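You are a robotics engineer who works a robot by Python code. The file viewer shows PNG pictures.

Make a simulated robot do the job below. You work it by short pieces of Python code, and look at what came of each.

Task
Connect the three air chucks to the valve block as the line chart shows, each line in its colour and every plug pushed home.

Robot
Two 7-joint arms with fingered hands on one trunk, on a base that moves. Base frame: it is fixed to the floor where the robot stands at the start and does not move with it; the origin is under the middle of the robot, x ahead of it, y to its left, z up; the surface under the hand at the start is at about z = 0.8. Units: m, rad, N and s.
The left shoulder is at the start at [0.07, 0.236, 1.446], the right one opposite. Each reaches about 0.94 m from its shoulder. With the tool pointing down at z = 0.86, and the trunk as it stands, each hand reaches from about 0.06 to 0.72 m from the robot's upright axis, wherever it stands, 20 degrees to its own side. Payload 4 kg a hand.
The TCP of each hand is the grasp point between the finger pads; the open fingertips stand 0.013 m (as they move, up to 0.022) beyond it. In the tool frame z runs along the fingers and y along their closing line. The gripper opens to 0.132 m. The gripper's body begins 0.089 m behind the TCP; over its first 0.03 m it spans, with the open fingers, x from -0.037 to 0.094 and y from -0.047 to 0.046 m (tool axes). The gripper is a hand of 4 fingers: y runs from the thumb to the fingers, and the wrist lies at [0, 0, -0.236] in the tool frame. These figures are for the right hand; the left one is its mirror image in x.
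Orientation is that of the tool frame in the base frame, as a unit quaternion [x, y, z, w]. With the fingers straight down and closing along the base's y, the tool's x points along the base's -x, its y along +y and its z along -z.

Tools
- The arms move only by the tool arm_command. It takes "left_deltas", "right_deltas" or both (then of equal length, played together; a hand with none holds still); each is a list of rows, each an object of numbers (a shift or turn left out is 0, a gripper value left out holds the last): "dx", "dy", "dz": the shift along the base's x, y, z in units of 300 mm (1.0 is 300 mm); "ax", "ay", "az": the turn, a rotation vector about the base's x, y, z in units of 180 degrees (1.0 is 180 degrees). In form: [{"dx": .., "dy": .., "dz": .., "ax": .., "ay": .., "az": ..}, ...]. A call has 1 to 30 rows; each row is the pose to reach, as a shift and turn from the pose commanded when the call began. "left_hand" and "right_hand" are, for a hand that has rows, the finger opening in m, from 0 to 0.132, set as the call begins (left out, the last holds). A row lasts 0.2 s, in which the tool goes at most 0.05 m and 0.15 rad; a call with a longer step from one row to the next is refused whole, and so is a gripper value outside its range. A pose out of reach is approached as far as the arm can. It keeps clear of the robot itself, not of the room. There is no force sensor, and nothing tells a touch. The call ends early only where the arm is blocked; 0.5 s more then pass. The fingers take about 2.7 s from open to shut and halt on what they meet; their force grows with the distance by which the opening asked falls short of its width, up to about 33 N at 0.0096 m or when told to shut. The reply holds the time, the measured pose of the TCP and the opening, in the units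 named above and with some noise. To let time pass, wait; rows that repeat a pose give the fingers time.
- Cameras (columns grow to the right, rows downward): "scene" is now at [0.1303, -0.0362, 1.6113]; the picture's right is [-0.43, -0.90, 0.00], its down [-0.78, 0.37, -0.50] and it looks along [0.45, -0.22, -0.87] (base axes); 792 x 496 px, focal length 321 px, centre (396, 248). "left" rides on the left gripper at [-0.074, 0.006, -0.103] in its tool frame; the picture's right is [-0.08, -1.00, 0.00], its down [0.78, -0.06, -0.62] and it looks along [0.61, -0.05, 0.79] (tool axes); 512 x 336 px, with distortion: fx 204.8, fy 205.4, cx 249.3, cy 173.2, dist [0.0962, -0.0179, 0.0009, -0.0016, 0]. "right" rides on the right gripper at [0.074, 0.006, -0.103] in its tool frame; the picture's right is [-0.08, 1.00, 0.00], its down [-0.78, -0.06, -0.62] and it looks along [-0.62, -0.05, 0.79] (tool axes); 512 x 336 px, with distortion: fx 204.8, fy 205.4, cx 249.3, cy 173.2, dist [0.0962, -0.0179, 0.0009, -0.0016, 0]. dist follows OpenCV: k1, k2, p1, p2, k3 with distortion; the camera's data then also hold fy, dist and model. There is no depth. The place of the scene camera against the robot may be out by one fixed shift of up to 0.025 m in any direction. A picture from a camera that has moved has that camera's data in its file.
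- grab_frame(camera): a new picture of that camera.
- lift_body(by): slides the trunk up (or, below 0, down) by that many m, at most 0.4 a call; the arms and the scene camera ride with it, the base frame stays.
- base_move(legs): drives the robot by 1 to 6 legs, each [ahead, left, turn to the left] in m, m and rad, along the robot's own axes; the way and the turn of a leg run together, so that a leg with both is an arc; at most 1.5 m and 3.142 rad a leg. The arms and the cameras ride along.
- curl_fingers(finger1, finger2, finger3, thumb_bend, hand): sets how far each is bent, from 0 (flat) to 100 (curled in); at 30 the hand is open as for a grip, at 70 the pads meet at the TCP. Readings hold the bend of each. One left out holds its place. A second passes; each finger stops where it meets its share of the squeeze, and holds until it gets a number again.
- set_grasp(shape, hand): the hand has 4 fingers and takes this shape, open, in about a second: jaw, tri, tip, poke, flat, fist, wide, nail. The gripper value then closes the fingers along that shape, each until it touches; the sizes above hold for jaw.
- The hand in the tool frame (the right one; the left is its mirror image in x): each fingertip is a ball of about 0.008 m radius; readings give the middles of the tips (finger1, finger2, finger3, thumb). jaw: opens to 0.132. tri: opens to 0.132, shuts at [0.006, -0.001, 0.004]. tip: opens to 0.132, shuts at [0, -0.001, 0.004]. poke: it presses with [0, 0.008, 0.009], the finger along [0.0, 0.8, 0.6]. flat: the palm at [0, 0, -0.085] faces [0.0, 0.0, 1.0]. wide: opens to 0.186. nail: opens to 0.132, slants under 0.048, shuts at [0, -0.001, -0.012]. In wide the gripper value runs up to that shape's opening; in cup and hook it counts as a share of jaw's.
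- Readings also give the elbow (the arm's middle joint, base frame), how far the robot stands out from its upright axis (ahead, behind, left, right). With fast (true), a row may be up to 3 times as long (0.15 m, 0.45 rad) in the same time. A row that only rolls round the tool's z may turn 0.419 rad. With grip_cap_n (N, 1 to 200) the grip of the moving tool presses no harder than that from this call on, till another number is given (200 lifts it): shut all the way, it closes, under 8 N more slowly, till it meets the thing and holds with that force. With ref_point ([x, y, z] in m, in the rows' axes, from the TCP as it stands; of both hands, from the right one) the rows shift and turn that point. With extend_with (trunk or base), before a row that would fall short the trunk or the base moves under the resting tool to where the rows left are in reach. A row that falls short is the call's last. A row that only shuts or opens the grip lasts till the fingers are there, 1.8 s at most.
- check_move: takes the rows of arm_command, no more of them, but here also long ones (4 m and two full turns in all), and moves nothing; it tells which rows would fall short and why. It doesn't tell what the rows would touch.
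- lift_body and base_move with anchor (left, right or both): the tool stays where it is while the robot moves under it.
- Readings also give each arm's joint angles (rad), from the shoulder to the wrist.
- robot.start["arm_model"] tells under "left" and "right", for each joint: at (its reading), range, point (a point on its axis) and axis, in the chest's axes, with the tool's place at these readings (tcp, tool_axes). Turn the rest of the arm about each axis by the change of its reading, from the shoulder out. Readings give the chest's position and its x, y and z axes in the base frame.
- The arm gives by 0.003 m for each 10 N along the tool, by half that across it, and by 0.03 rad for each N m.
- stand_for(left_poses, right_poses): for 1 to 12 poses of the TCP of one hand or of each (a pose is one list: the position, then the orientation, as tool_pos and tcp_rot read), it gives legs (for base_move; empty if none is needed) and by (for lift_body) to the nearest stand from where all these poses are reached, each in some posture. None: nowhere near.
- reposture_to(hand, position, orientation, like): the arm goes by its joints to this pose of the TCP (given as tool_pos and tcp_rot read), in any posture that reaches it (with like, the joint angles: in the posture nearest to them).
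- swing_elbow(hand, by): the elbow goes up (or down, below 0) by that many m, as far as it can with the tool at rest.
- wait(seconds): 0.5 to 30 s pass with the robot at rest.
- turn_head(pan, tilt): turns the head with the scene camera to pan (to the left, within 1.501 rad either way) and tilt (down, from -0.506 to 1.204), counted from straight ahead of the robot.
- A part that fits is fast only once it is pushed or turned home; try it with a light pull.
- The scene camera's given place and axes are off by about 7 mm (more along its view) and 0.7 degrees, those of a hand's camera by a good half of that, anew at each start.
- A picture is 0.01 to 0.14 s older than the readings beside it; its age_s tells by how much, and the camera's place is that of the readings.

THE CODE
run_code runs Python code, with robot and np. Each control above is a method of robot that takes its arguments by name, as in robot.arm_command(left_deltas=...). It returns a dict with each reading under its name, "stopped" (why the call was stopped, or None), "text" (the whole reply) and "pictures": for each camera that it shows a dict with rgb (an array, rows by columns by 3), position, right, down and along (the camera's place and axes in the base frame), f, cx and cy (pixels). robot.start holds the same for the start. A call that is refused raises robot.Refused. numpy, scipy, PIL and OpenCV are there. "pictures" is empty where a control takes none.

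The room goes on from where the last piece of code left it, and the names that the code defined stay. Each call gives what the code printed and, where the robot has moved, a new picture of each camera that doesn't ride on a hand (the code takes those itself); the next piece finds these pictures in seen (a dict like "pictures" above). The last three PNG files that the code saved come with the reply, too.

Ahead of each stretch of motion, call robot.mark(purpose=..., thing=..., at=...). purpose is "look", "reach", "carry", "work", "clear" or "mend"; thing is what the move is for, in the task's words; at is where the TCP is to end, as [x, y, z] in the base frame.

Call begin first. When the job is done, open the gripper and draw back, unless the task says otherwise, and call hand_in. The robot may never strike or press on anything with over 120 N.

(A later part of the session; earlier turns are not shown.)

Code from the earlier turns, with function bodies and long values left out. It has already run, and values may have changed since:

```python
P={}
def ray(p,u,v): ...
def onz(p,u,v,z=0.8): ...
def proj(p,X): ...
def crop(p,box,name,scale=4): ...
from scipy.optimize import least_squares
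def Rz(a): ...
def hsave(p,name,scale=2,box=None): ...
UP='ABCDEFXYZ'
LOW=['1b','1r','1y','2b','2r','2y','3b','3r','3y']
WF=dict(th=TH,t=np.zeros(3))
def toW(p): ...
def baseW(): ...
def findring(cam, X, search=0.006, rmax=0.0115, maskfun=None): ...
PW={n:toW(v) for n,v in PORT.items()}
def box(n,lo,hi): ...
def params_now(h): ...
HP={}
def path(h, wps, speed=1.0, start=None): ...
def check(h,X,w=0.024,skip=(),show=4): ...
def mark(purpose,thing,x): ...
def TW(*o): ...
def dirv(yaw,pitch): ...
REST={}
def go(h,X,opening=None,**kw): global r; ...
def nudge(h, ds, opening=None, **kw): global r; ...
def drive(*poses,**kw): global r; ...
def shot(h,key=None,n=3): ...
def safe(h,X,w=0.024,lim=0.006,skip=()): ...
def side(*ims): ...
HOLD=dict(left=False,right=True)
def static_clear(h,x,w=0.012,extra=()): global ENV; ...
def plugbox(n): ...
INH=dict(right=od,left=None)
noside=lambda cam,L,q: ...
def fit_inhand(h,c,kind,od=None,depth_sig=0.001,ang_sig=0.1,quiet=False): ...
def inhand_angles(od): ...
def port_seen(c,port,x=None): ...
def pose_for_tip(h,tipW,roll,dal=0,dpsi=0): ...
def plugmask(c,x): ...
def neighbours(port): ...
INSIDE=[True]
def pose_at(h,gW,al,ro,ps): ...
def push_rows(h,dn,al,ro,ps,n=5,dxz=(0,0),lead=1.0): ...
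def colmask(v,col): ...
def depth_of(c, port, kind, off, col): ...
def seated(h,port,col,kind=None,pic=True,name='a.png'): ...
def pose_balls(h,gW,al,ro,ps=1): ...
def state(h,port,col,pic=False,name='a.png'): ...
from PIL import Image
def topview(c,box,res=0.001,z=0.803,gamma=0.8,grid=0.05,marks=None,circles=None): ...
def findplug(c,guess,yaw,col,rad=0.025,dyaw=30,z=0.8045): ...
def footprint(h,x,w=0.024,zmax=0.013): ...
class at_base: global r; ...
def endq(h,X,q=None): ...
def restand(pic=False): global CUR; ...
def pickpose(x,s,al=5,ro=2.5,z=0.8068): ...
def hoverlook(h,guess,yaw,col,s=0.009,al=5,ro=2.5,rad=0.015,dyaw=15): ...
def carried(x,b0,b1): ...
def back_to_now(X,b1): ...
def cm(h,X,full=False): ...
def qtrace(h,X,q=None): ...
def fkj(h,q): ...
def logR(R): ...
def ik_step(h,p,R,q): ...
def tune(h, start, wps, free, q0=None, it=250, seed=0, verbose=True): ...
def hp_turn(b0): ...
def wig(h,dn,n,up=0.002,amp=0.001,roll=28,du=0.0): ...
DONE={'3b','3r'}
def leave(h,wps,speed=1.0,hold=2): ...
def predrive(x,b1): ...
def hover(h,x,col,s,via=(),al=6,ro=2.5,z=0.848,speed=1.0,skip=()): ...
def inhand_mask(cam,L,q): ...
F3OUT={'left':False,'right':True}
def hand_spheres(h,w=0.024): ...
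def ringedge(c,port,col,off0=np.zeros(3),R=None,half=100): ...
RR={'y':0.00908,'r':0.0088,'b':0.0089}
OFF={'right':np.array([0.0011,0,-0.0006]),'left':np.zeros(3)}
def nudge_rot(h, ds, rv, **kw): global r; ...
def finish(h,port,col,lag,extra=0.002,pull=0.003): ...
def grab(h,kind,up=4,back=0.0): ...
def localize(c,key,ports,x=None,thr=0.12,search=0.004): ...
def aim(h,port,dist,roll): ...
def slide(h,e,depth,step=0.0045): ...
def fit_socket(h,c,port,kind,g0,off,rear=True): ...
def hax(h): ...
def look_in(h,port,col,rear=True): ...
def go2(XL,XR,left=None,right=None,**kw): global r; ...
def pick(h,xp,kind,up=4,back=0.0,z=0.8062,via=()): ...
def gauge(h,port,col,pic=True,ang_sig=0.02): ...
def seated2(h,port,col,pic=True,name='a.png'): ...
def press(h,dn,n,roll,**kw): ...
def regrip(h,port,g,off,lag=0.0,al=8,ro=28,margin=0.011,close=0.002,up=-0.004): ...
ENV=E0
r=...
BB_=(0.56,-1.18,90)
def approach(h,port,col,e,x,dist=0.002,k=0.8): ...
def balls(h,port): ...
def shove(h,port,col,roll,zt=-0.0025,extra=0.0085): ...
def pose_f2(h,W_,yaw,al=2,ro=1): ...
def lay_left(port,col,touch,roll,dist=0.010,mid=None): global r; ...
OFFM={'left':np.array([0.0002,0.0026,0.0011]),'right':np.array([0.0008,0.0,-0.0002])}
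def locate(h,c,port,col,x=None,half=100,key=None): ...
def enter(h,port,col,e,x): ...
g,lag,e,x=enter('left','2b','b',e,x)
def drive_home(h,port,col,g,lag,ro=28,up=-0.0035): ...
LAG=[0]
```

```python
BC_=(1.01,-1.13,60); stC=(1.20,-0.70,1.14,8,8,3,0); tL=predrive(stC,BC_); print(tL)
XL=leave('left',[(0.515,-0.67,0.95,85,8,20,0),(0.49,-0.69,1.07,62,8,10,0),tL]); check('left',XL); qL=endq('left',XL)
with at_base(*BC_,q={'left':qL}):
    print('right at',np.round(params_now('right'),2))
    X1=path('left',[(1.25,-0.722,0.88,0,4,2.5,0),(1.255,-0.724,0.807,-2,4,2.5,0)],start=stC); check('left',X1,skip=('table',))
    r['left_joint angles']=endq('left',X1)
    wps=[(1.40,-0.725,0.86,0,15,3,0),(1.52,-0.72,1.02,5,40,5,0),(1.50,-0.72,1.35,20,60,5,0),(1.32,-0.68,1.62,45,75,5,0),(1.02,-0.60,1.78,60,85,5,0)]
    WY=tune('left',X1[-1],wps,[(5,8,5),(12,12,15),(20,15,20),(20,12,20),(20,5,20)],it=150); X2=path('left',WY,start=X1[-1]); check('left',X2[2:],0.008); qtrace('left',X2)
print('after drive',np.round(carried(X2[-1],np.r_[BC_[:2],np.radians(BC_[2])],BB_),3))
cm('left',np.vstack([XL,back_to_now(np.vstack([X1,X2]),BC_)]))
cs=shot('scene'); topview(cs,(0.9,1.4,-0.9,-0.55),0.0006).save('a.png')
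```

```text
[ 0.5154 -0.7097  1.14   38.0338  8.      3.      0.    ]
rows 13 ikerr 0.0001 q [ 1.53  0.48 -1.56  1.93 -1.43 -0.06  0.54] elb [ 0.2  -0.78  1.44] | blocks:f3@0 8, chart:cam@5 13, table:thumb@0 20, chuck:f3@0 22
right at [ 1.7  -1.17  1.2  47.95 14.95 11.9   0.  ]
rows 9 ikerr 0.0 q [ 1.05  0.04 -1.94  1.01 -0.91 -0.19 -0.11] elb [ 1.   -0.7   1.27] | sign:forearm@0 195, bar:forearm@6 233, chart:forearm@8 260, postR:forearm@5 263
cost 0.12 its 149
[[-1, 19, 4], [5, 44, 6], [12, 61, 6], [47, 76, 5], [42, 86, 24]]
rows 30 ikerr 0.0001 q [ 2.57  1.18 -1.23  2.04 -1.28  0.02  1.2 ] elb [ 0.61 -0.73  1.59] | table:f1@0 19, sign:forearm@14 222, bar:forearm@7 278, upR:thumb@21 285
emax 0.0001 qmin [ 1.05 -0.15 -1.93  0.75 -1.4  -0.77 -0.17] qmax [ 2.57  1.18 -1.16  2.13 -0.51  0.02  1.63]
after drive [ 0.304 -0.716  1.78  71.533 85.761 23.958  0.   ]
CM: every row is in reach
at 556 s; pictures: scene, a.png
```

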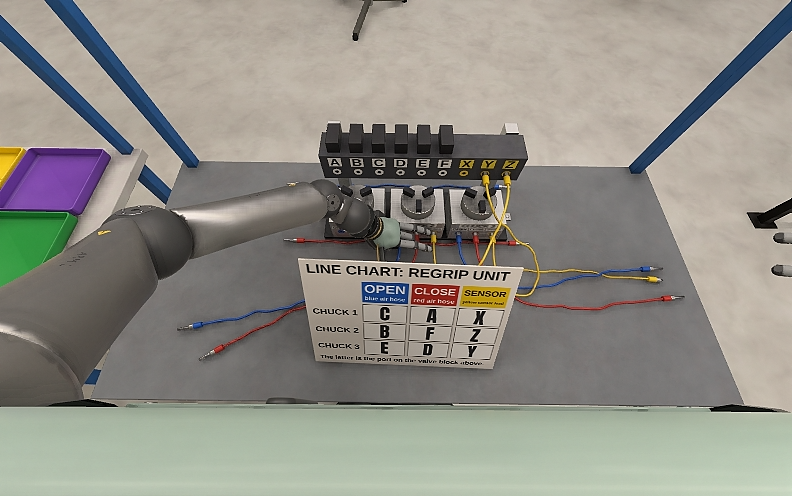

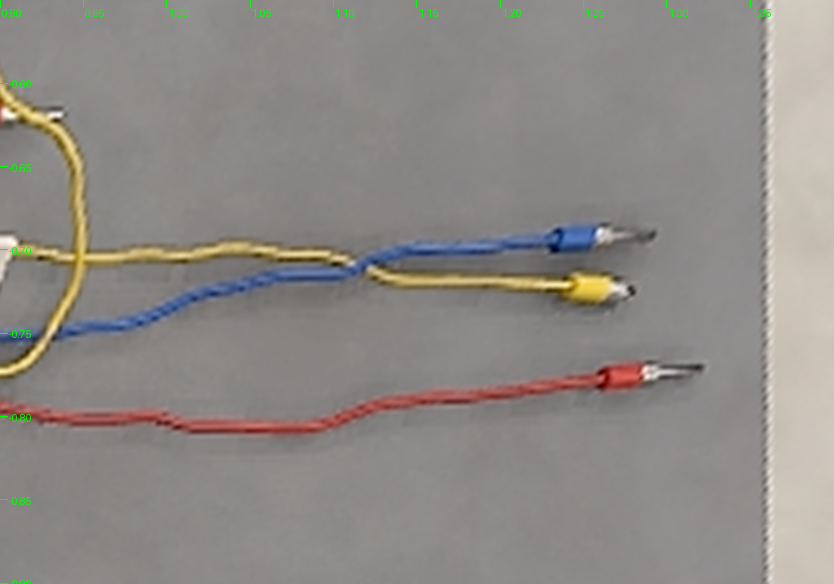

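```python
mark('clear','blue air hose',tL)
if safe('left',XL,lim=0.002):
    go('left',XL,opening=0.024); mark('reach','yellow sensor lead',np.array([1.253,-0.723,0.81]))
    b0=baseW(); drive(BC_); hp_turn(b0); restand()
    wv=pose_f2('left',(1.268,-0.706,0.85),0,2,1); X=path('left',[wv])
    if cm('left',X) and safe('left',X,0.072):
        go('left',X,opening=0.072); print(r['left_fingertips'])
        c=shot('left'); xy=findplug(c,np.array([1.243,-0.722]),-4,'y',0.012,12); xb=findplug(c,np.array([1.233,-0.694]),3,'b',0.012,12)
        side(topview(c,(1.17,1.37,-0.83,-0.6),0.0005,marks=[xy[:2],xb[:2]]),Image.fromarray(c['rgb']).rotate(180)).save('a.png')
```

```text
rows 13 ikerr 0.0001 q [ 1.53  0.48 -1.56  1.93 -1.43 -0.06  0.54] elb [ 0.2  -0.78  1.44] | blocks:f3@0 8, chart:cam@5 13, table:thumb@0 20, chuck:f3@0 22
t=559.7 left [ 0.5147 -0.7109  1.139  38.1909  8.0586  3.2025  0.    ] err mm [-0.7 -1.1 -1. ] w 0.0238 elb [ 0.19 -0.79  1.49] q [ 1.73  0.47 -1.78  1.97 -1.23  0.04  0.6 ] []
base [ 1.0112 -1.1319  1.0463] None
CM: every row is in reach
rows 8 ikerr 0.0 q [ 1.27  0.01 -2.11  1.01 -0.92  0.02  0.04] elb [ 1.03 -0.68  1.33] | table:thumb@7 43, sign:forearm@0 197, upR:thumb@7 228, bar:forearm@6 284
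t=564.4 left [ 1.2655 -0.6615  0.8655  0.0399  1.8271  0.9595  0.    ] err mm [-1.9 -0.  -0. ] w 0.0722 elb [ 1.02 -0.68  1.33] q [ 1.27  0.02 -2.09  1.04 -0.94  0.    0.05] []
[[-0.0232, 0.1028, -0.0118], [0.0, 0.0439, 0.0048], [0.0227, 0.1015, -0.01], [0.0006, -0.0462, 0.0042]]
plug [ 1.2387 -0.7263  0.8044] yaw -4.0 | coarse [ 1.2385 -0.7265] -1 score 12.7 sd [0.26 0.27]
plug [ 1.2304 -0.6979  0.8043] yaw 2.3 | coarse [ 1.23   -0.6985] 6 score 13.4 sd [0.23 0.22]
at 564 s; pictures: scene, a.png
```

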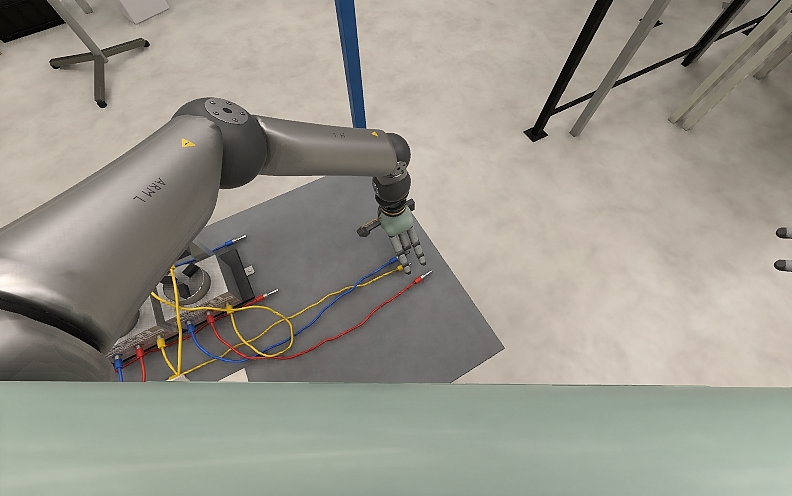

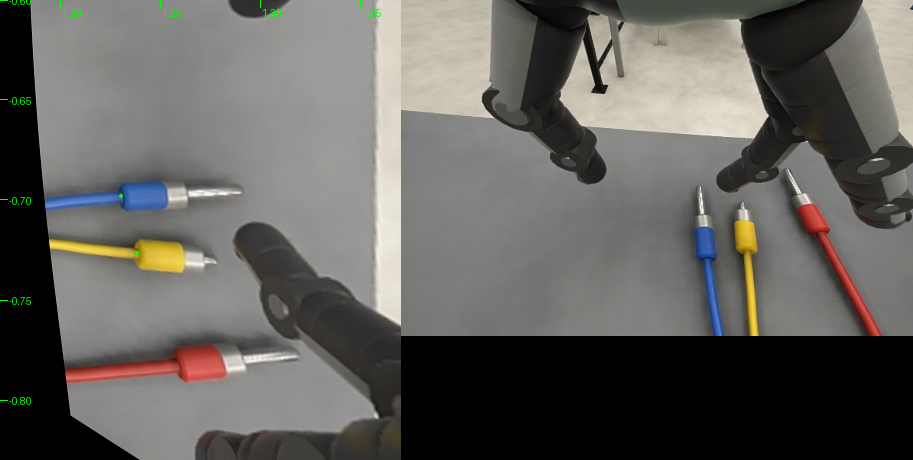

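```python
w0=pose_f2('left',(1.269,-0.710,0.824),0,2,1.5); w1=pose_f2('left',(1.269,-0.710,0.8085),0,2,1.5); w2=pose_f2('left',(1.261,-0.661,0.8085),4,2,1.5)
X=np.vstack([path('left',[w0,w1],0.5),path('left',[w2],0.3,start=w1)])
up1=w2+[0,-0.008,0.02,0,0,0,0]; X=np.vstack([X,[up1],path('left',[(1.247,-0.715,0.858,-3,3,2.5,0)],start=up1)])
if safe('left',X,0.072,skip=('table',),lim=0.005):
    go('left',X); nudge('left',[[0,-0.004,-0.003],[0,-0.008,-0.006],[0,-0.01,-0.008],[0,-0.01,-0.008],[0,-0.01,-0.008]],opening=0.024); print(r['left_fingertips'])
    x,xp=hoverlook('left',(1.2387,-0.7263),-4,'y',0.0105,3,2.5,rad=0.012,dyaw=15)
```

```text
rows 15 ikerr 0.0002 q [ 1.24  0.07 -2.07  1.22 -0.91 -0.1   0.08] elb [ 1.   -0.67  1.32] | upR:thumb@9 189, bar:forearm@14 262, sign:forearm@14 272, postR:forearm@14 288
t=567.8 left [ 1.2461 -0.7166  0.859  -2.6945  3.2981  2.3608  0.    ] err mm [-0.9 -1.6  1. ] w 0.0721 elb [ 1.   -0.67  1.32] q [ 1.25  0.08 -2.09  1.25 -0.9  -0.11  0.11] []
t=569.2 left [ 1.2472 -0.7243  0.85   -2.773   3.2547  2.3695  0.    ] asked [  0. -10.  -8.] moved [ 1.  -7.7 -9. ] w 0.0302 None []
[[-0.0229, 0.1006, -0.0109], [0.0002, 0.0213, -0.011], [0.0229, 0.0992, -0.0093], [0.0001, -0.0261, -0.0119]]
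plug [ 1.2397 -0.7253  0.8042] yaw -5.6 | coarse [ 1.2402 -0.7248] -9 score 12.3 sd [0.36 0.16]
pick [ 1.2501 -0.7263  0.8068 -5.6208  3.      2.5     0.    ] now [ 1.2472 -0.7243  0.85   -2.773   3.2547  2.3695  0.    ]
at 569 s; pictures: scene, a.png
```

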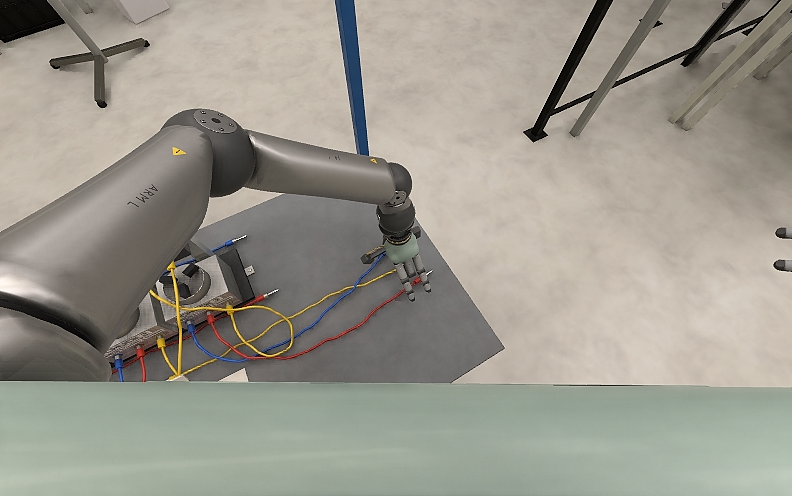

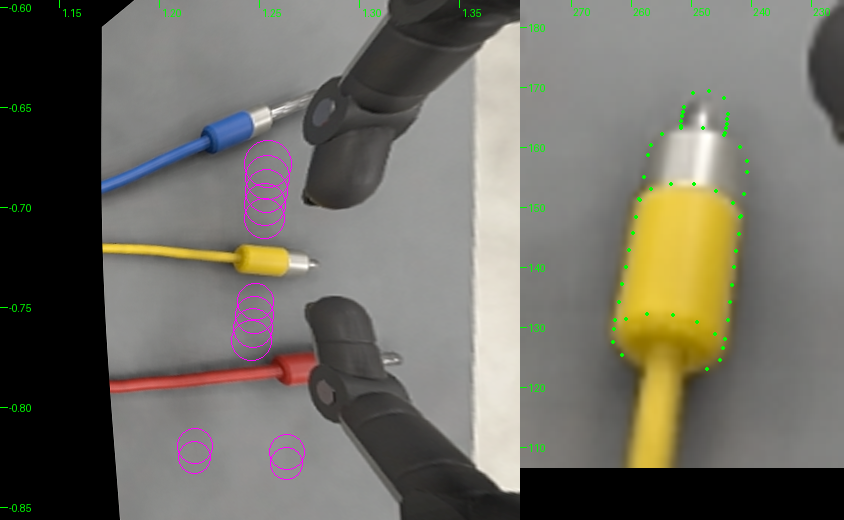

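```python
if pick('left',xp,'sen') and 0.004<abs(INH['left'][0][0])<0.010:
    mark('carry','yellow sensor lead',PW['1y']+[0,-0.045,0])
    W_=[(1.40,-0.728,0.865,-1,17,4,0),(1.52,-0.72,1.02,5,44,6,0),(1.51,-0.72,1.32,12,60,6,0),(1.44,-0.70,1.50,28,68,5,0)]
    X=path('left',W_,speed=0.65)
    if cm('left',X) and safe('left',X,0.008,lim=0.015):
        go('left',X,opening=0.0,grip_cap_n=15); c=shot('left',n=1); hsave(c,'b.png',2)
```

```text
CM: every row is in reach
rows 3 ikerr 0.0002 q [ 1.15 -0.02 -2.15  1.04 -0.83 -0.06 -0.01] elb [ 1.02 -0.7   1.29] | bar:forearm@1 261, sign:forearm@0 285, chart:forearm@2 287, postR:forearm@0 290
t=570.3 left [ 1.249  -0.7273  0.8074 -5.6927  2.8124  2.549   0.    ] err mm [-1.1 -1.   1.2] w 0.0246 elb [ 1.01 -0.69  1.29] q [ 1.15 -0.   -2.14  1.07 -0.84 -0.08 -0.  ] []
t=572.1 left [ 1.25   -0.7281  0.8081 -5.7319  2.801   3.0062  0.    ] asked [0 0 0] moved [ 1.  -0.8  0.7] w 0.0101 None []
t=573.4 left [ 1.2495 -0.7256  0.8372 -5.695   2.9585  2.6626  0.    ] asked [ 0.  0. 32.] moved [-0.5  2.5 29.1] w 0.0098 None []
in hand: s 0.0059 at [ 0.     -0.0027 -0.0039] alpha -0.8 psi 0.8 | yaw,pitch [-4.7  3.7]
[[-0.0235, 0.0831, 0.001], [-0.0001, 0.0109, -0.011], [0.023, 0.0854, -0.0008], [0.0, -0.0158, -0.0134]] [22.0, 73.0, 18.0, 55.0]
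CM: every row is in reach
rows 31 ikerr 0.0001 q [ 1.89  0.2  -1.3   1.8  -1.16 -0.63  0.99] elb [ 0.97 -0.65  1.56] | table:f1@0 24, sign:forearm@25 224, bar:forearm@0 271, otherhand:@18 285
t=582.5 left [ 1.4376 -0.6986  1.5005 28.1382 68.1113  4.7765  0.    ] err mm [-2.4  1.4  0.5] w 0.0075 elb [ 0.96 -0.65  1.57] q [ 1.9   0.21 -1.3   1.82 -1.17 -0.62  1.01] []
at 585 s; pictures: scene, a.png, b.png
```

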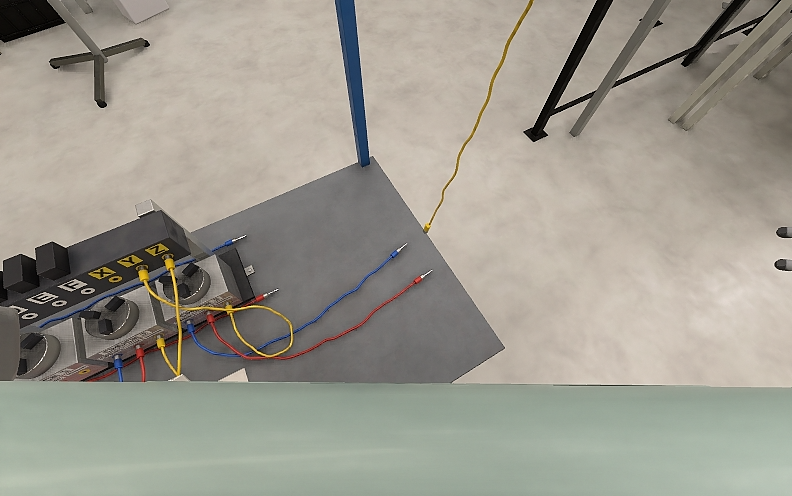

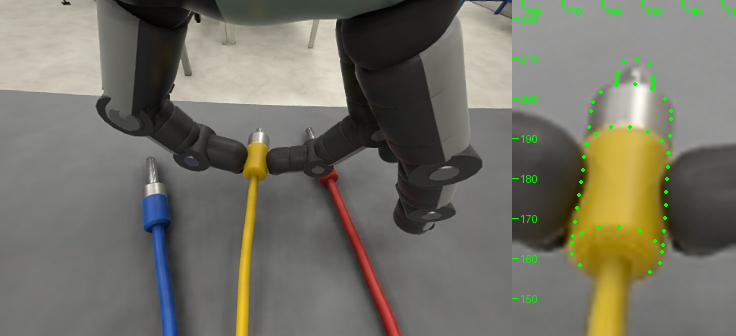

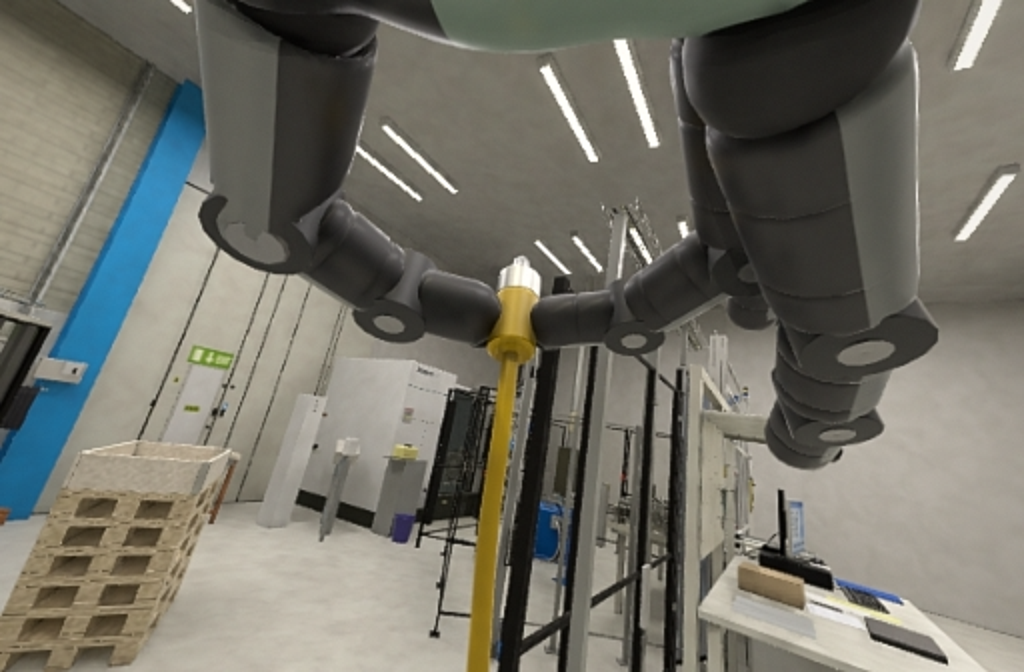

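```python
hsave(P['y_up'],'a.png',2); print(list(P.keys())[:30])
```

```text
['scene', 'left', 'right', 's2', 's3', 's4', 's5', 's6', 's7', 'r7', 'l7', 's8', 'r8', 'r9', 's10', 'r10', 'l10', 'l11', 'l12', 'l13', 'l14', 'l15', 'l16', 'l17', 'l18', 'l19', 'l20', 'r21', 'l21', 's21']
at 585 s; pictures: a.png
```

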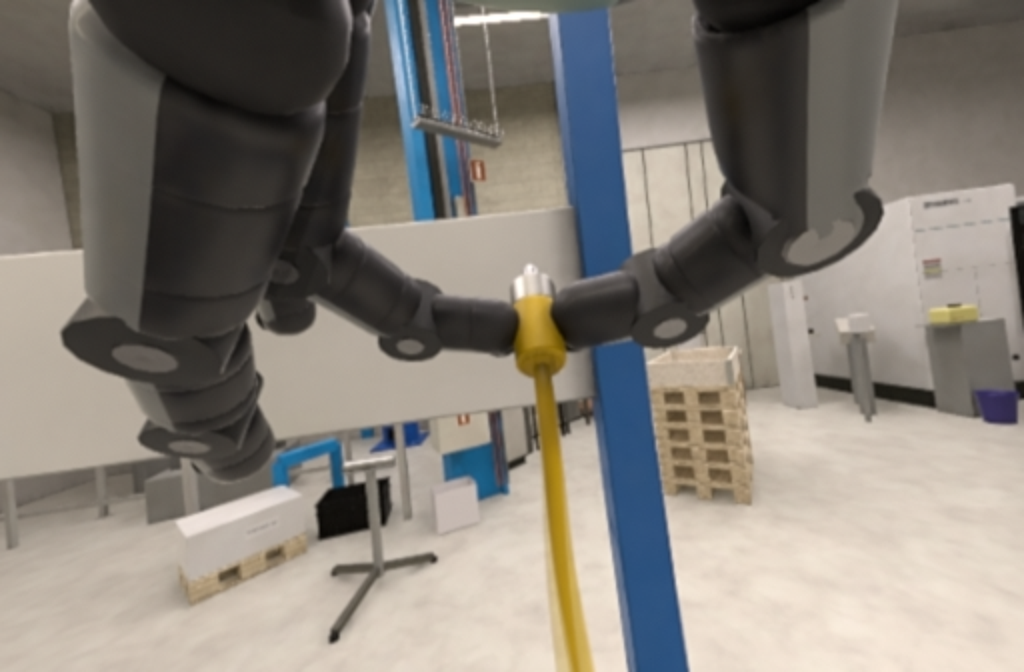

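```python
ks=['scene','s2','s3','s4','s5','s6']
for k in ks: print(k,np.round(toW(P[k]['position']),2),np.round(Rz(-WF['th'])@P[k]['along'],2))
im=Image.new('RGB',(1584,1488))
for i,k in enumerate(ks): im.paste(Image.fromarray(P[k]['rgb']),((i%2)*792,(i//2)*496))
im.resize((1188,1116)).save('a.png')
```

```text
scene [ 0.09 -0.11  1.61] [ 0.23 -0.44 -0.87]
s2 [ 0.12 -0.14  1.67] [ 0.49 -0.75 -0.44]
s3 [-0.01 -0.14  1.66] [-0.45 -0.69 -0.57]
s4 [ 0.16 -0.    1.67] [ 0.84  0.27 -0.48]
s5 [ 1.95 -0.09  1.64] [-0.38 -0.66 -0.65]
s6 [ 1.14 -1.61  1.65] [-0.5   0.58 -0.65]
at 585 s; pictures: a.png
```

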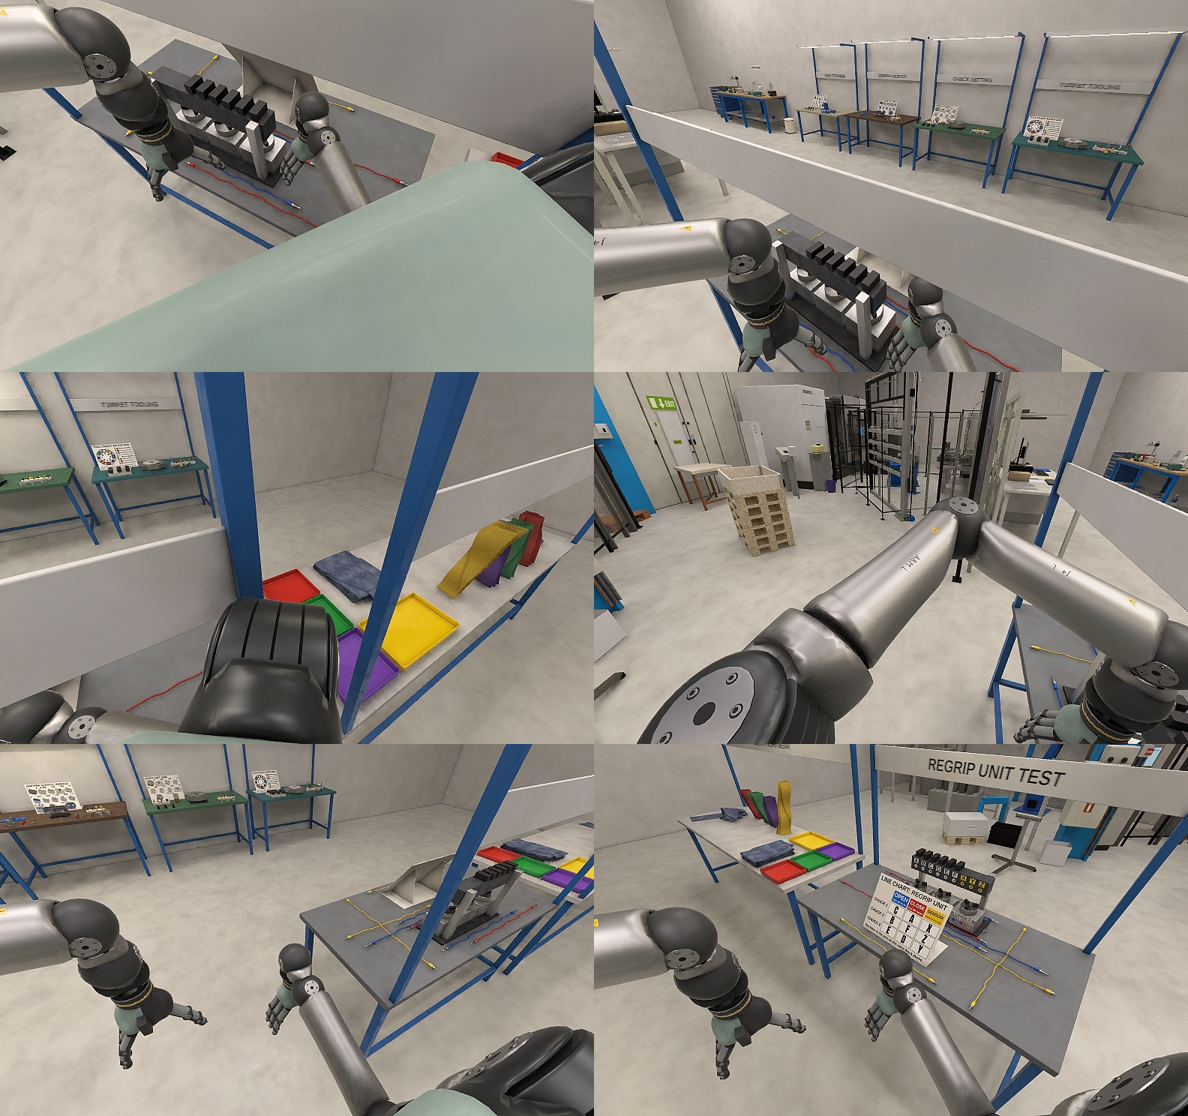

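```python
p2=P['s2']; B_=onz(p2,719,191,0.8); dd=np.linalg.norm((B_-p2['position'])[:2])
for uv in((739,115),(771,44)):
    o,d=ray(p2,*uv); print(round(o[2]+d[2]/np.linalg.norm(d[:2])*dd,2))
crop(p2,(560,20,792,220),'a.png',4)
```

```text
1.48
2.03
at 585 s; pictures: a.png
```

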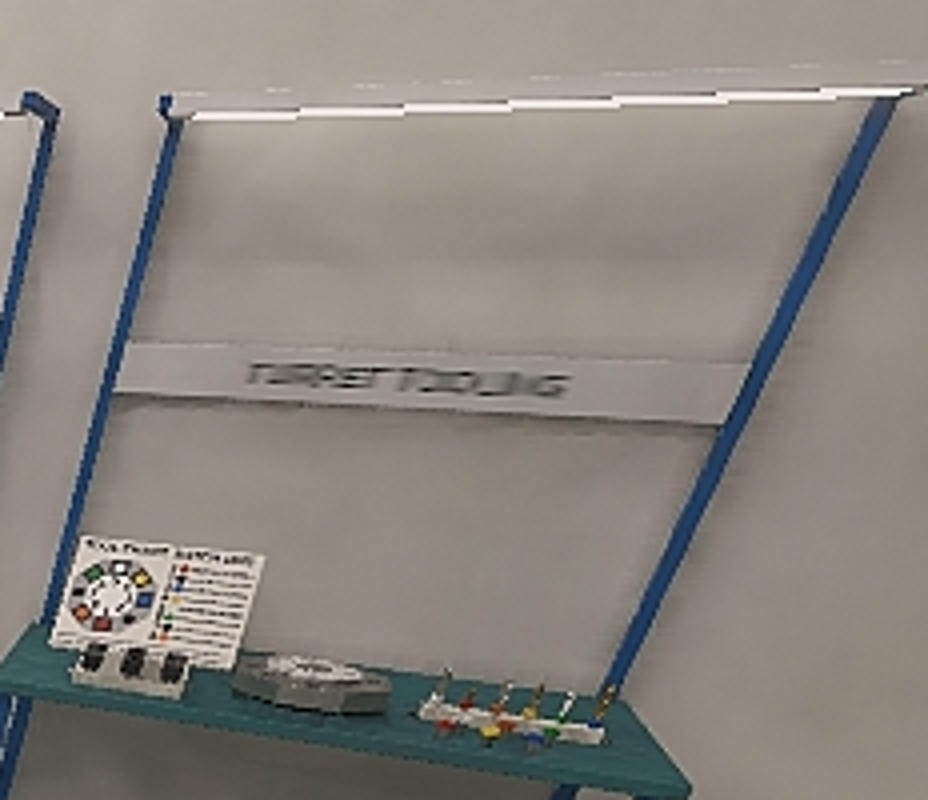

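```python
ENV=ENV+[box('lamp',[-0.14,-0.75,1.95],[1.38,-0.32,2.1])]
xs=params_now('left'); W_=tune('left',xs,[(1.28,-0.67,1.65,45,76,5,0),(1.03,-0.61,1.76,45,84,20,0)],[(15,8,15),(15,3,15)],it=60); X=path('left',W_,speed=0.7)
if cm('left',X) and safe('left',X,0.008,lim=0.03):
    go('left',X); b0=baseW(); drive((0.96,-1.18,90),(0.50,-1.18,90)); hp_turn(b0); restand(); print(params_now('left'))
```

```text
cost 0.1 its 59
[[53, 76, 11], [37, 84, 26]]
CM: every row is in reach
rows 18 ikerr 0.0 q [ 2.58  1.22 -1.3   2.07 -1.19  0.1   1.22] elb [ 0.6  -0.73  1.58] | lamp:forearm@17 124, sign:forearm@0 241, upR:thumb@6 287, otherhand:@0 435
t=592.7 left [ 1.0315 -0.6089  1.7604 37.022  83.8682 25.7499  0.    ] err mm [1.5 1.1 0.4] w 0.0072 elb [ 0.6  -0.74  1.58] q [ 2.64  1.22 -1.36  2.07 -1.16  0.11  1.22] []
base [ 0.5036 -1.1791  1.573 ] None
[ 0.2626 -0.7147  1.7602 67.2134 83.8354 25.9305  0.    ]
at 601 s; pictures: scene
```

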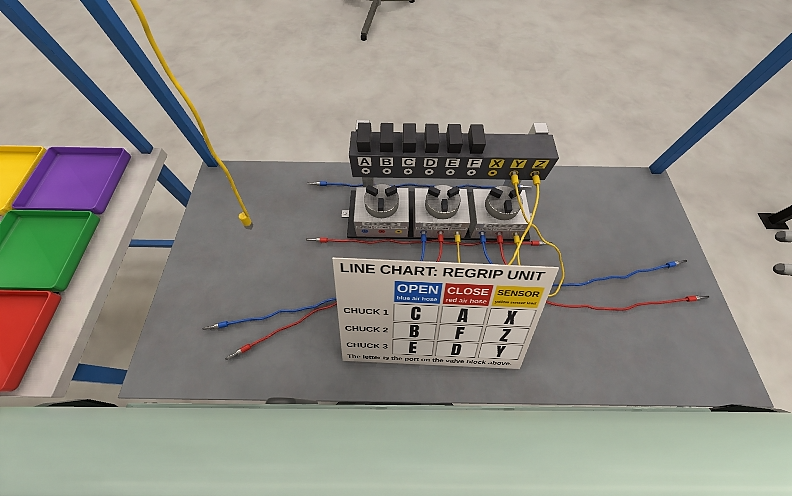

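```python
def lay_left(port,col,touch,roll,dist=0.010,mid=None,pre_wps=()):
    global r
    xs=params_now('left'); pre=pose_for_tip('left',PW[port]+[0,-dist-0.002,0.0],roll); u=PW[port][0]; tu,tn=touch
    wps=list(pre_wps)+[(tu,tn,1.42,88,54,5,0),(tu+0.05,tn+0.005,1.29,74,40,10,0),(max(u-0.35,tu+0.16),0.5*(tn-0.66) if mid is None else mid,1.10,58,15,14,0),(u-0.15,-0.68,0.95,66,3,20,0),tuple(pre+[-0.015,-0.012,0.025,-5,0,-1,0]),tuple(pre)]
    W3=tune('left',xs,wps,[(15,12,15)]*len(pre_wps)+[(15,12,15),(12,10,15),(8,8,10),(5,4,5),(0,0,0),(0,0,0)],it=100); X=path('left',W3,speed=0.7)
    if not(cm('left',X) and safe('left',X,0.008,lim=0.008)): return None
    if len(X)>30: go('left',X[:len(X)-28]); go('left',X[len(X)-28:])
    else: go('left',X)
    if col=='y': r=robot.curl_fingers(finger3=0,hand='left'); REST.clear(); F3OUT['left']=True; print(r['left_fingertips'])
    OFF['left']=OFFM['left'].copy(); return gauge('left',port,col)
e,off,x,c=lay_left('1y','y',(0.0,-0.62),34,pre_wps=[(0.06,-0.64,1.58,82,68,12,0)])
```

```text
cost 0.06 its 99
[[82, 68, 12], [88, 54, 5], [74, 40, 10], [58, 15, 14], [66, 3, 20], [85, 0, 33], [90, 0, 34]]
CM: every row is in reach
rows 42 ikerr 0.0 q [ 1.07  0.35 -1.9   1.14 -0.51  0.2   0.78] elb [ 0.18 -0.82  1.28] | blocks:f3@41 11, jaw:box@41 20, chuck:palm@41 22, table:thumb@41 29
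t=608.0 left [ 0.0052 -0.6254  1.461  87.5167 57.8496  5.8882  0.    ] err mm [-0.2 -2.4  0.7] w 0.0068 elb [-0.08 -1.1   1.46] q [ 2.19  1.63 -1.53  1.96 -1.21 -0.02  0.37] []
t=615.8 left [ 0.5002 -0.6547  0.8507 89.8272 -0.4115 33.928   0.    ] err mm [ 1.1  0.4 -0.2] w 0.0067 elb [ 0.17 -0.82  1.27] q [ 1.02  0.36 -1.79  1.13 -0.59  0.16  0.71] []
[[-0.0229, 0.0775, 0.004], [-0.0006, 0.0105, -0.0106], [0.0225, 0.1014, -0.0106], [0.0002, -0.0134, -0.0134]]
in hand: s 0.0074 at [ 0.     -0.0026 -0.0036] alpha 0.9 psi 1.9 | yaw,pitch [90.7 -2.1]
rings ['1r', '1y'] off [ 0.5  2.7 -0.7] sd [0.1 0.4 0.3] res 0.5
l183 tip-port mm [  0.7 -10.7  -1.9]
at 617 s; pictures: scene, a.png
```

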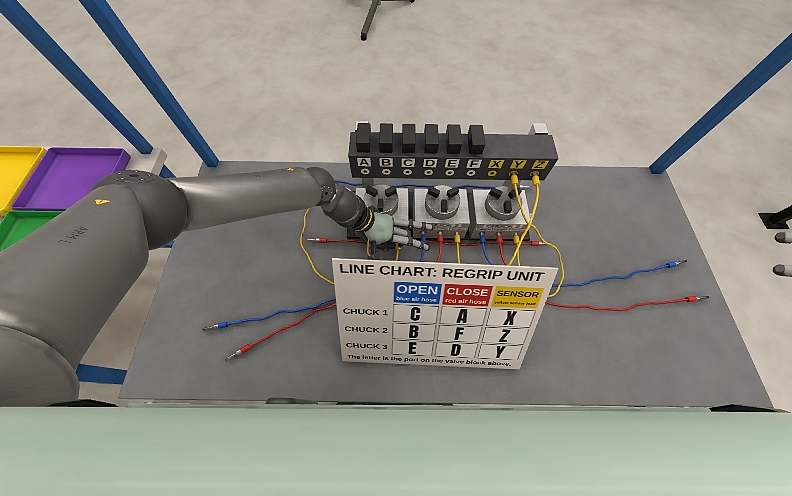

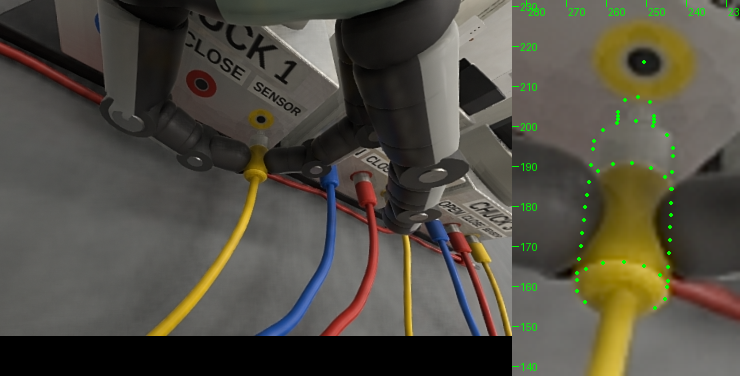

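```python
mark('work','yellow sensor lead',PW['1y']+[0,-0.025,0]); g,lag,e,x=enter('left','1y','y',e,x)
```

```text
t=617.8 [ 0.4993 -0.6478  0.8509 88.1651  1.9142 34.1221  0.    ] asked [-1.   8.7  1. ] moved [-0.5  7.3  0. ] None
in hand: s 0.0074 at [ 0.     -0.0026 -0.0038] alpha 0.7 psi 0.6 | yaw,pitch [89.3  0.7]
rings ['1r', '1y'] off [-0.3  4.   1.2] sd [0.1 0.5 0.4] res 0.3
l184 tip-port mm [ 0.1 -2.   1.7]
t=619.1 left [ 0.4995 -0.637   0.8476 88.2704  1.758  34.1259  0.    ] asked [-0.1 11.5 -1.7] moved [ 0.2 10.8 -3.3] w 0.082 None []
rings ['1r', '1y'] off [-0.4  3.   1.4] sd [0.1 0.5 0.4] res 0.4
l185 1y gap mm 5.6 q 0.52 | G [ -0.4 -23.9  -1.6] balls [ -4.1 -24.    4.6]
lag 0.7 s0 7.4
at 619 s; pictures: scene, a.png, b.png
```

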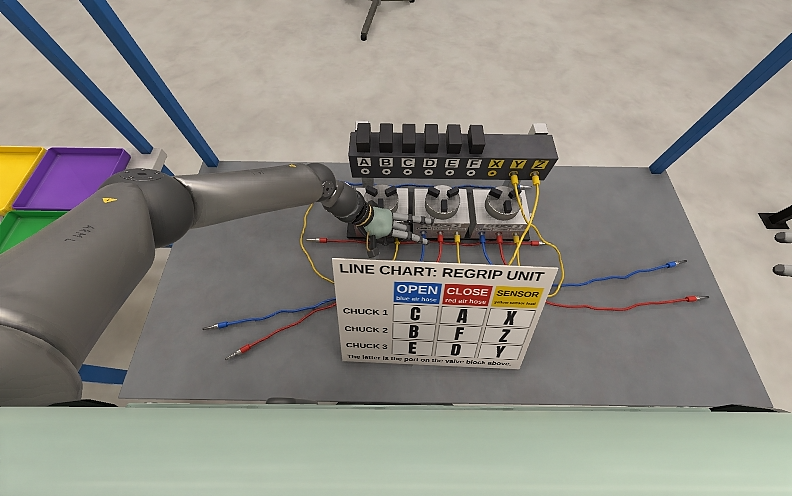

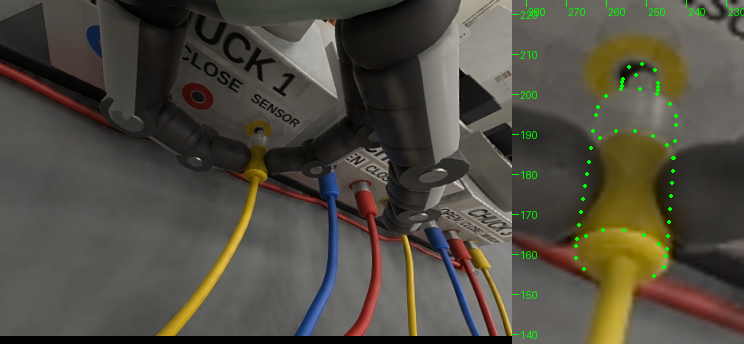

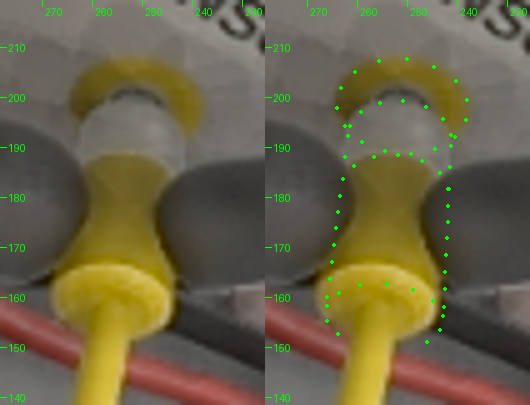

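```python
lag+=press('left',0.0035,5,34,up=0.001,amp=0.0007); g,off,c=seated2('left','1y','y',pic=False); print(lag)
if g<0.0052: print(drive_home('left','1y','y',g,lag,ro=30,up=-0.004))
```

```text
t=620.3 left [ 0.4983 -0.6337  0.8482 88.2395  1.6355 34.077   0.    ] asked [0.  3.5 1. ] moved [-1.2  3.3  0.6] w 0.082 None []
rings ['1y'] off [1.2 2.6 0.7] sd [0.5 0.9 0.8] res 0.1
l186 1y gap mm 3.8 q 0.53 | G [  0.1 -20.9  -1.7] balls [ -3.7 -21.    4.6]
0.0009262163176015671
t=622.9 left [ 0.5021 -0.6542  0.8404 89.9391  8.4868 30.0696  1.    ] err mm [1.2 2.7 2.5] w 0.0195 elb [ 0.16 -0.83  1.26] q [ 0.98  0.4  -1.78  1.26 -0.48 -0.09  0.7 ] []
t=624.8 left [ 0.5018 -0.655   0.8413 89.8472  8.468  30.1503  1.    ] asked [ 1.2 -0.   0.8] moved [-0.2 -0.7  0.8] w 0.0 None []
[[-0.0224, 0.0918, -0.0045], [0.0, 0.0058, -0.0106], [0.0225, 0.0923, -0.0038], [-0.0005, -0.0106, -0.0121]]
rings ['1r', '1y'] off [ 0.4  3.1 -0.3] sd [0.1 0.6 0.3] res 0.4
l187 1y gap mm 6.6 q 0.42 | G [  2.3 -40.8  -9.8] balls [ -1.  -41.9  -3.3]
t=626.4 left [ 0.5041 -0.648   0.8416 89.7842  8.0018 29.9616  1.    ] asked [ 1.  13.9  2. ] moved [2.3 7.  0.4] w 0.0 None []
rings ['1r', '1y'] off [-0.5  2.7  0.2] sd [0.1 0.5 0.3] res 0.4
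l188 1y gap mm 0.2 q 0.43 | G [  3.7 -34.3  -8.9] balls [  0.4 -35.3  -2.5]
lag 7.0 [[-0.0236, 0.0779, 0.0034], [0.0004, 0.0065, -0.0121], [0.0229, 0.0802, 0.0031], [0.0005, -0.0096, -0.0129]]
t=627.1 left [ 0.5045 -0.6477  0.8411 89.7718  7.9347 29.9546  1.    ] asked [0. 3. 0.] moved [ 0.4  0.3 -0.5] w 0.0 None []
t=628.2 left [ 0.5025 -0.6481  0.8407 89.8     8.381  30.0597  1.    ] asked [  0. -12.  -1.] moved [-2.  -0.4 -0.4] w 0.0 None []
rings ['1r', '1y'] off [1.2 2.  1.7] sd [0.1 0.6 0.3] res 0.5
l189 1y gap mm 1.0 q 0.44 | G [  3.7 -35.   -8.4] balls [  0.4 -36.1  -2. ]
True
at 628 s; pictures: scene, a.png
```

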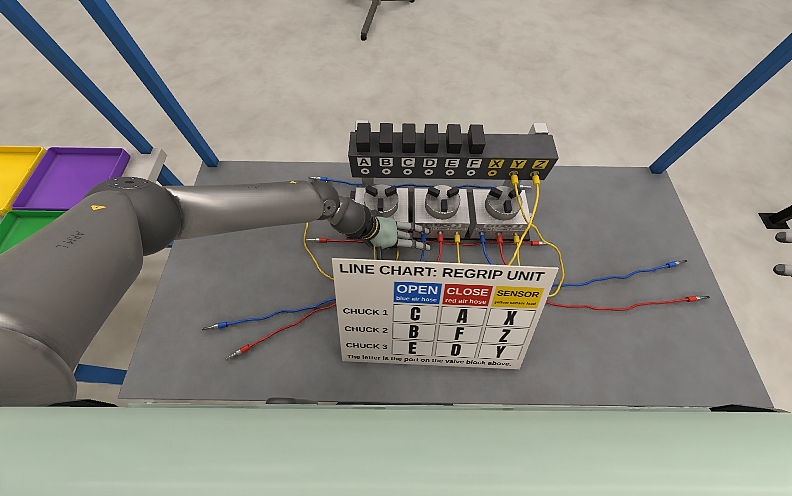

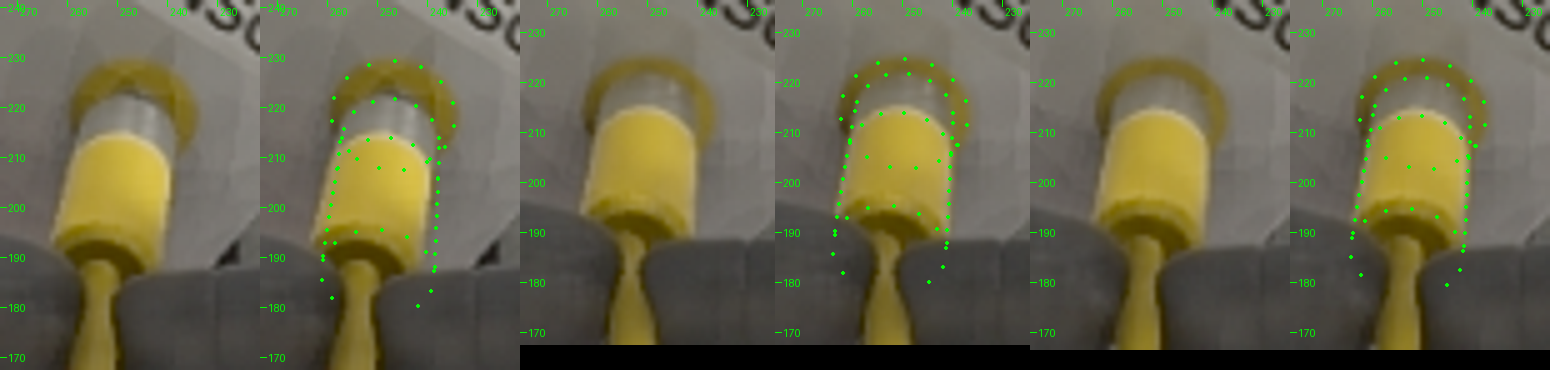

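```python
X=leave('left',[(0.42,-0.675,0.95,88,8,20,0),(0.28,-0.64,0.98,78,5,8,0),(0.23,-0.56,0.95,70,4,3,0)])
mark('reach','yellow sensor lead',np.array([0.27,-0.48,0.81]))
if cm('left',X) and safe('left',X,lim=0.002):
    go('left',X,opening=0.024); c=shot('left'); side(topview(c,(0.1,0.45,-0.7,-0.35),0.0006),Image.fromarray(c['rgb']).rotate(180)).save('a.png')
```

```text
CM: every row is in reach
rows 13 ikerr 0.0001 q [ 1.39  0.55 -1.96  1.12 -0.99  0.1   0.27] elb [ 0.11 -0.8   1.38] | blocks:f3@0 7, table:thumb@0 17, chart:cam@5 20, jaw:box@0 27
t=631.9 left [ 0.2303 -0.5616  0.9526 70.2179  4.0039  3.1375  0.    ] err mm [ 0.3 -1.6  2.6] w 0.0247 elb [ 0.1  -0.81  1.38] q [ 1.39  0.57 -1.92  1.14 -1.02  0.07  0.26] []
at 632 s; pictures: scene, a.png
```

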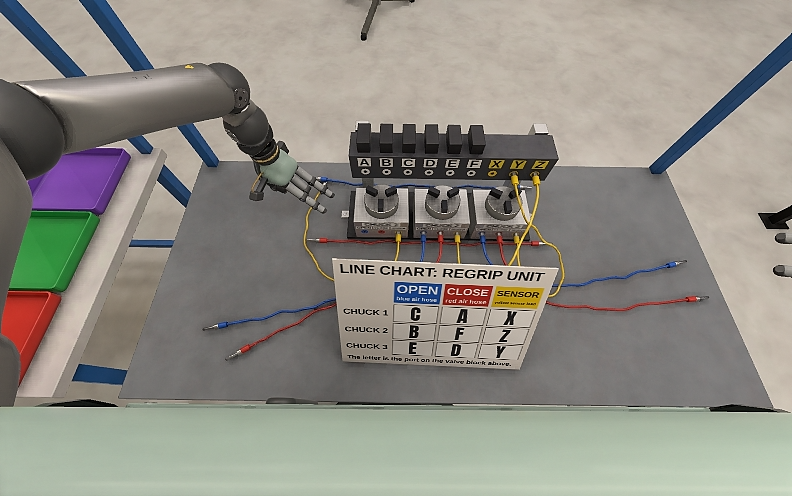

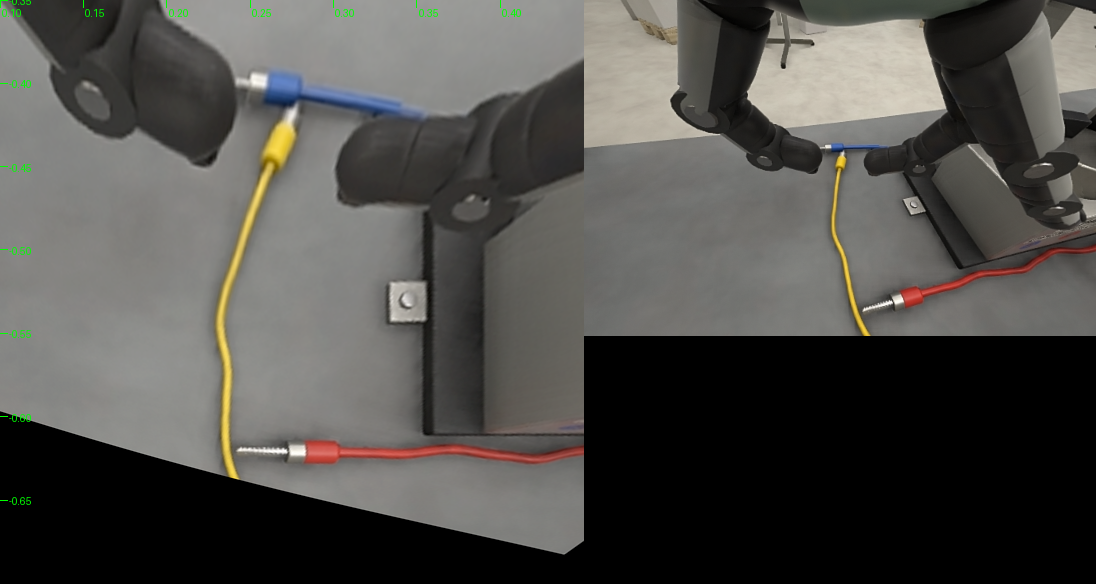

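```python
xy=findplug(c,np.array([0.263,-0.448]),68,'y',0.012,12)
drive((0.50,-1.085,79),anchor='left'); HP['right']=HP['right']+[-11,0,0,0]; restand(); print(params_now('left'))
fx=xy[:3]+0.008*dirv(xy[3],0)+0.0195*dirv(xy[3]-np.pi/2,0); print(fx)
wv=pose_f2('left',(fx[0],fx[1],0.85),80,4,1.5); X=path('left',[wv])
if cm('left',X) and safe('left',X,0.072):
    go('left',X,opening=0.072); c=shot('left'); xy=findplug(c,xy[:2],np.degrees(xy[3]),'y',0.01,10)
    fx=xy[:3]+0.008*dirv(xy[3],0)+0.0195*dirv(xy[3]-np.pi/2,0)
    w0=pose_f2('left',(fx[0],fx[1],0.824),80,4,1.5); w1=pose_f2('left',(fx[0],fx[1],0.8085),80,4,1.5); w2=pose_f2('left',(fx[0]-0.05,fx[1]+0.003,0.8085),86,4,1.5)
    X=np.vstack([path('left',[w0,w1],0.5),path('left',[w2],0.3,start=w1)]); up1=w2+[0.008,0,0.02,0,0,0,0]; X=np.vstack([X,[up1,[xy[0]-0.042,xy[1]+0.008,0.858,84,4,2.5,0]]])
    if cm('left',X) and safe('left',X,0.072,skip=('table',),lim=0.005):
        go('left',X); nudge('left',[[0.001,0,-0.003],[0.002,0,-0.006],[0.003,0,-0.008],[0.003,0,-0.008],[0.003,0,-0.008]],opening=0.024)
        x,xp=hoverlook('left',xy[:2]+[-0.04,0.002],82,'y',0.0105,4,2.5,rad=0.02,dyaw=20)
```

```text
plug [ 0.2612 -0.4501  0.8044] yaw 64.1 | coarse [ 0.263 -0.448] 66 score 10.2 sd [0.33 0.57]
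base [ 0.4973 -1.0867  1.377 ] None
[ 0.2318 -0.5619  0.9523 69.9822  3.8848  2.8549  0.    ]
[ 0.2823 -0.4514  0.8044]
CM: every row is in reach
rows 5 ikerr 0.0 q [ 1.21  0.68 -1.94  1.02 -0.84  0.05  0.43] elb [ 0.14 -0.67  1.34] | table:thumb@4 42, blocks:f3@2 42, plate:f1@4 56, postL:f3@2 58
t=636.0 left [ 0.2384 -0.4443  0.8652 80.0655  3.9368  1.555   0.    ] err mm [0.3 0.5 0.1] w 0.0724 elb [ 0.13 -0.68  1.33] q [ 1.2   0.7  -1.9   1.03 -0.86  0.03  0.42] []
plug [ 0.2637 -0.4491  0.8042] yaw 65.9 | coarse [ 0.2647 -0.4481] 69 score 12.3 sd [0.21 0.34]
CM: every row is in reach
rows 12 ikerr 0.0001 q [ 1.17  0.69 -1.89  0.94 -0.84  0.08  0.42] elb [ 0.14 -0.68  1.33] | plate:f1@3 20, blocks:f1@2 44, postL:f1@2 60, chuck:f1@0 85
t=639.1 left [ 0.2219 -0.4411  0.8573 83.7667  4.0032  2.1634  0.    ] err mm [ 0.1 -0.  -0.7] w 0.0715 elb [ 0.13 -0.68  1.33] q [ 1.19  0.7  -1.91  0.98 -0.84  0.07  0.44] []
t=640.5 left [ 0.2238 -0.4407  0.8493 83.6919  3.8256  2.2845  0.    ] asked [ 3.  0. -8.] moved [ 1.9  0.4 -8. ] w 0.0295 None []
plug [ 0.2231 -0.4465  0.8041] yaw 86.8 | coarse [ 0.2232 -0.4446] 87 score 12.1 sd [0.15 0.37]
pick [ 0.2237 -0.436   0.8068 86.844   4.      2.5     0.    ] now [ 0.2238 -0.4407  0.8493 83.6919  3.8256  2.2845  0.    ]
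at 640 s; pictures: scene, a.png
```

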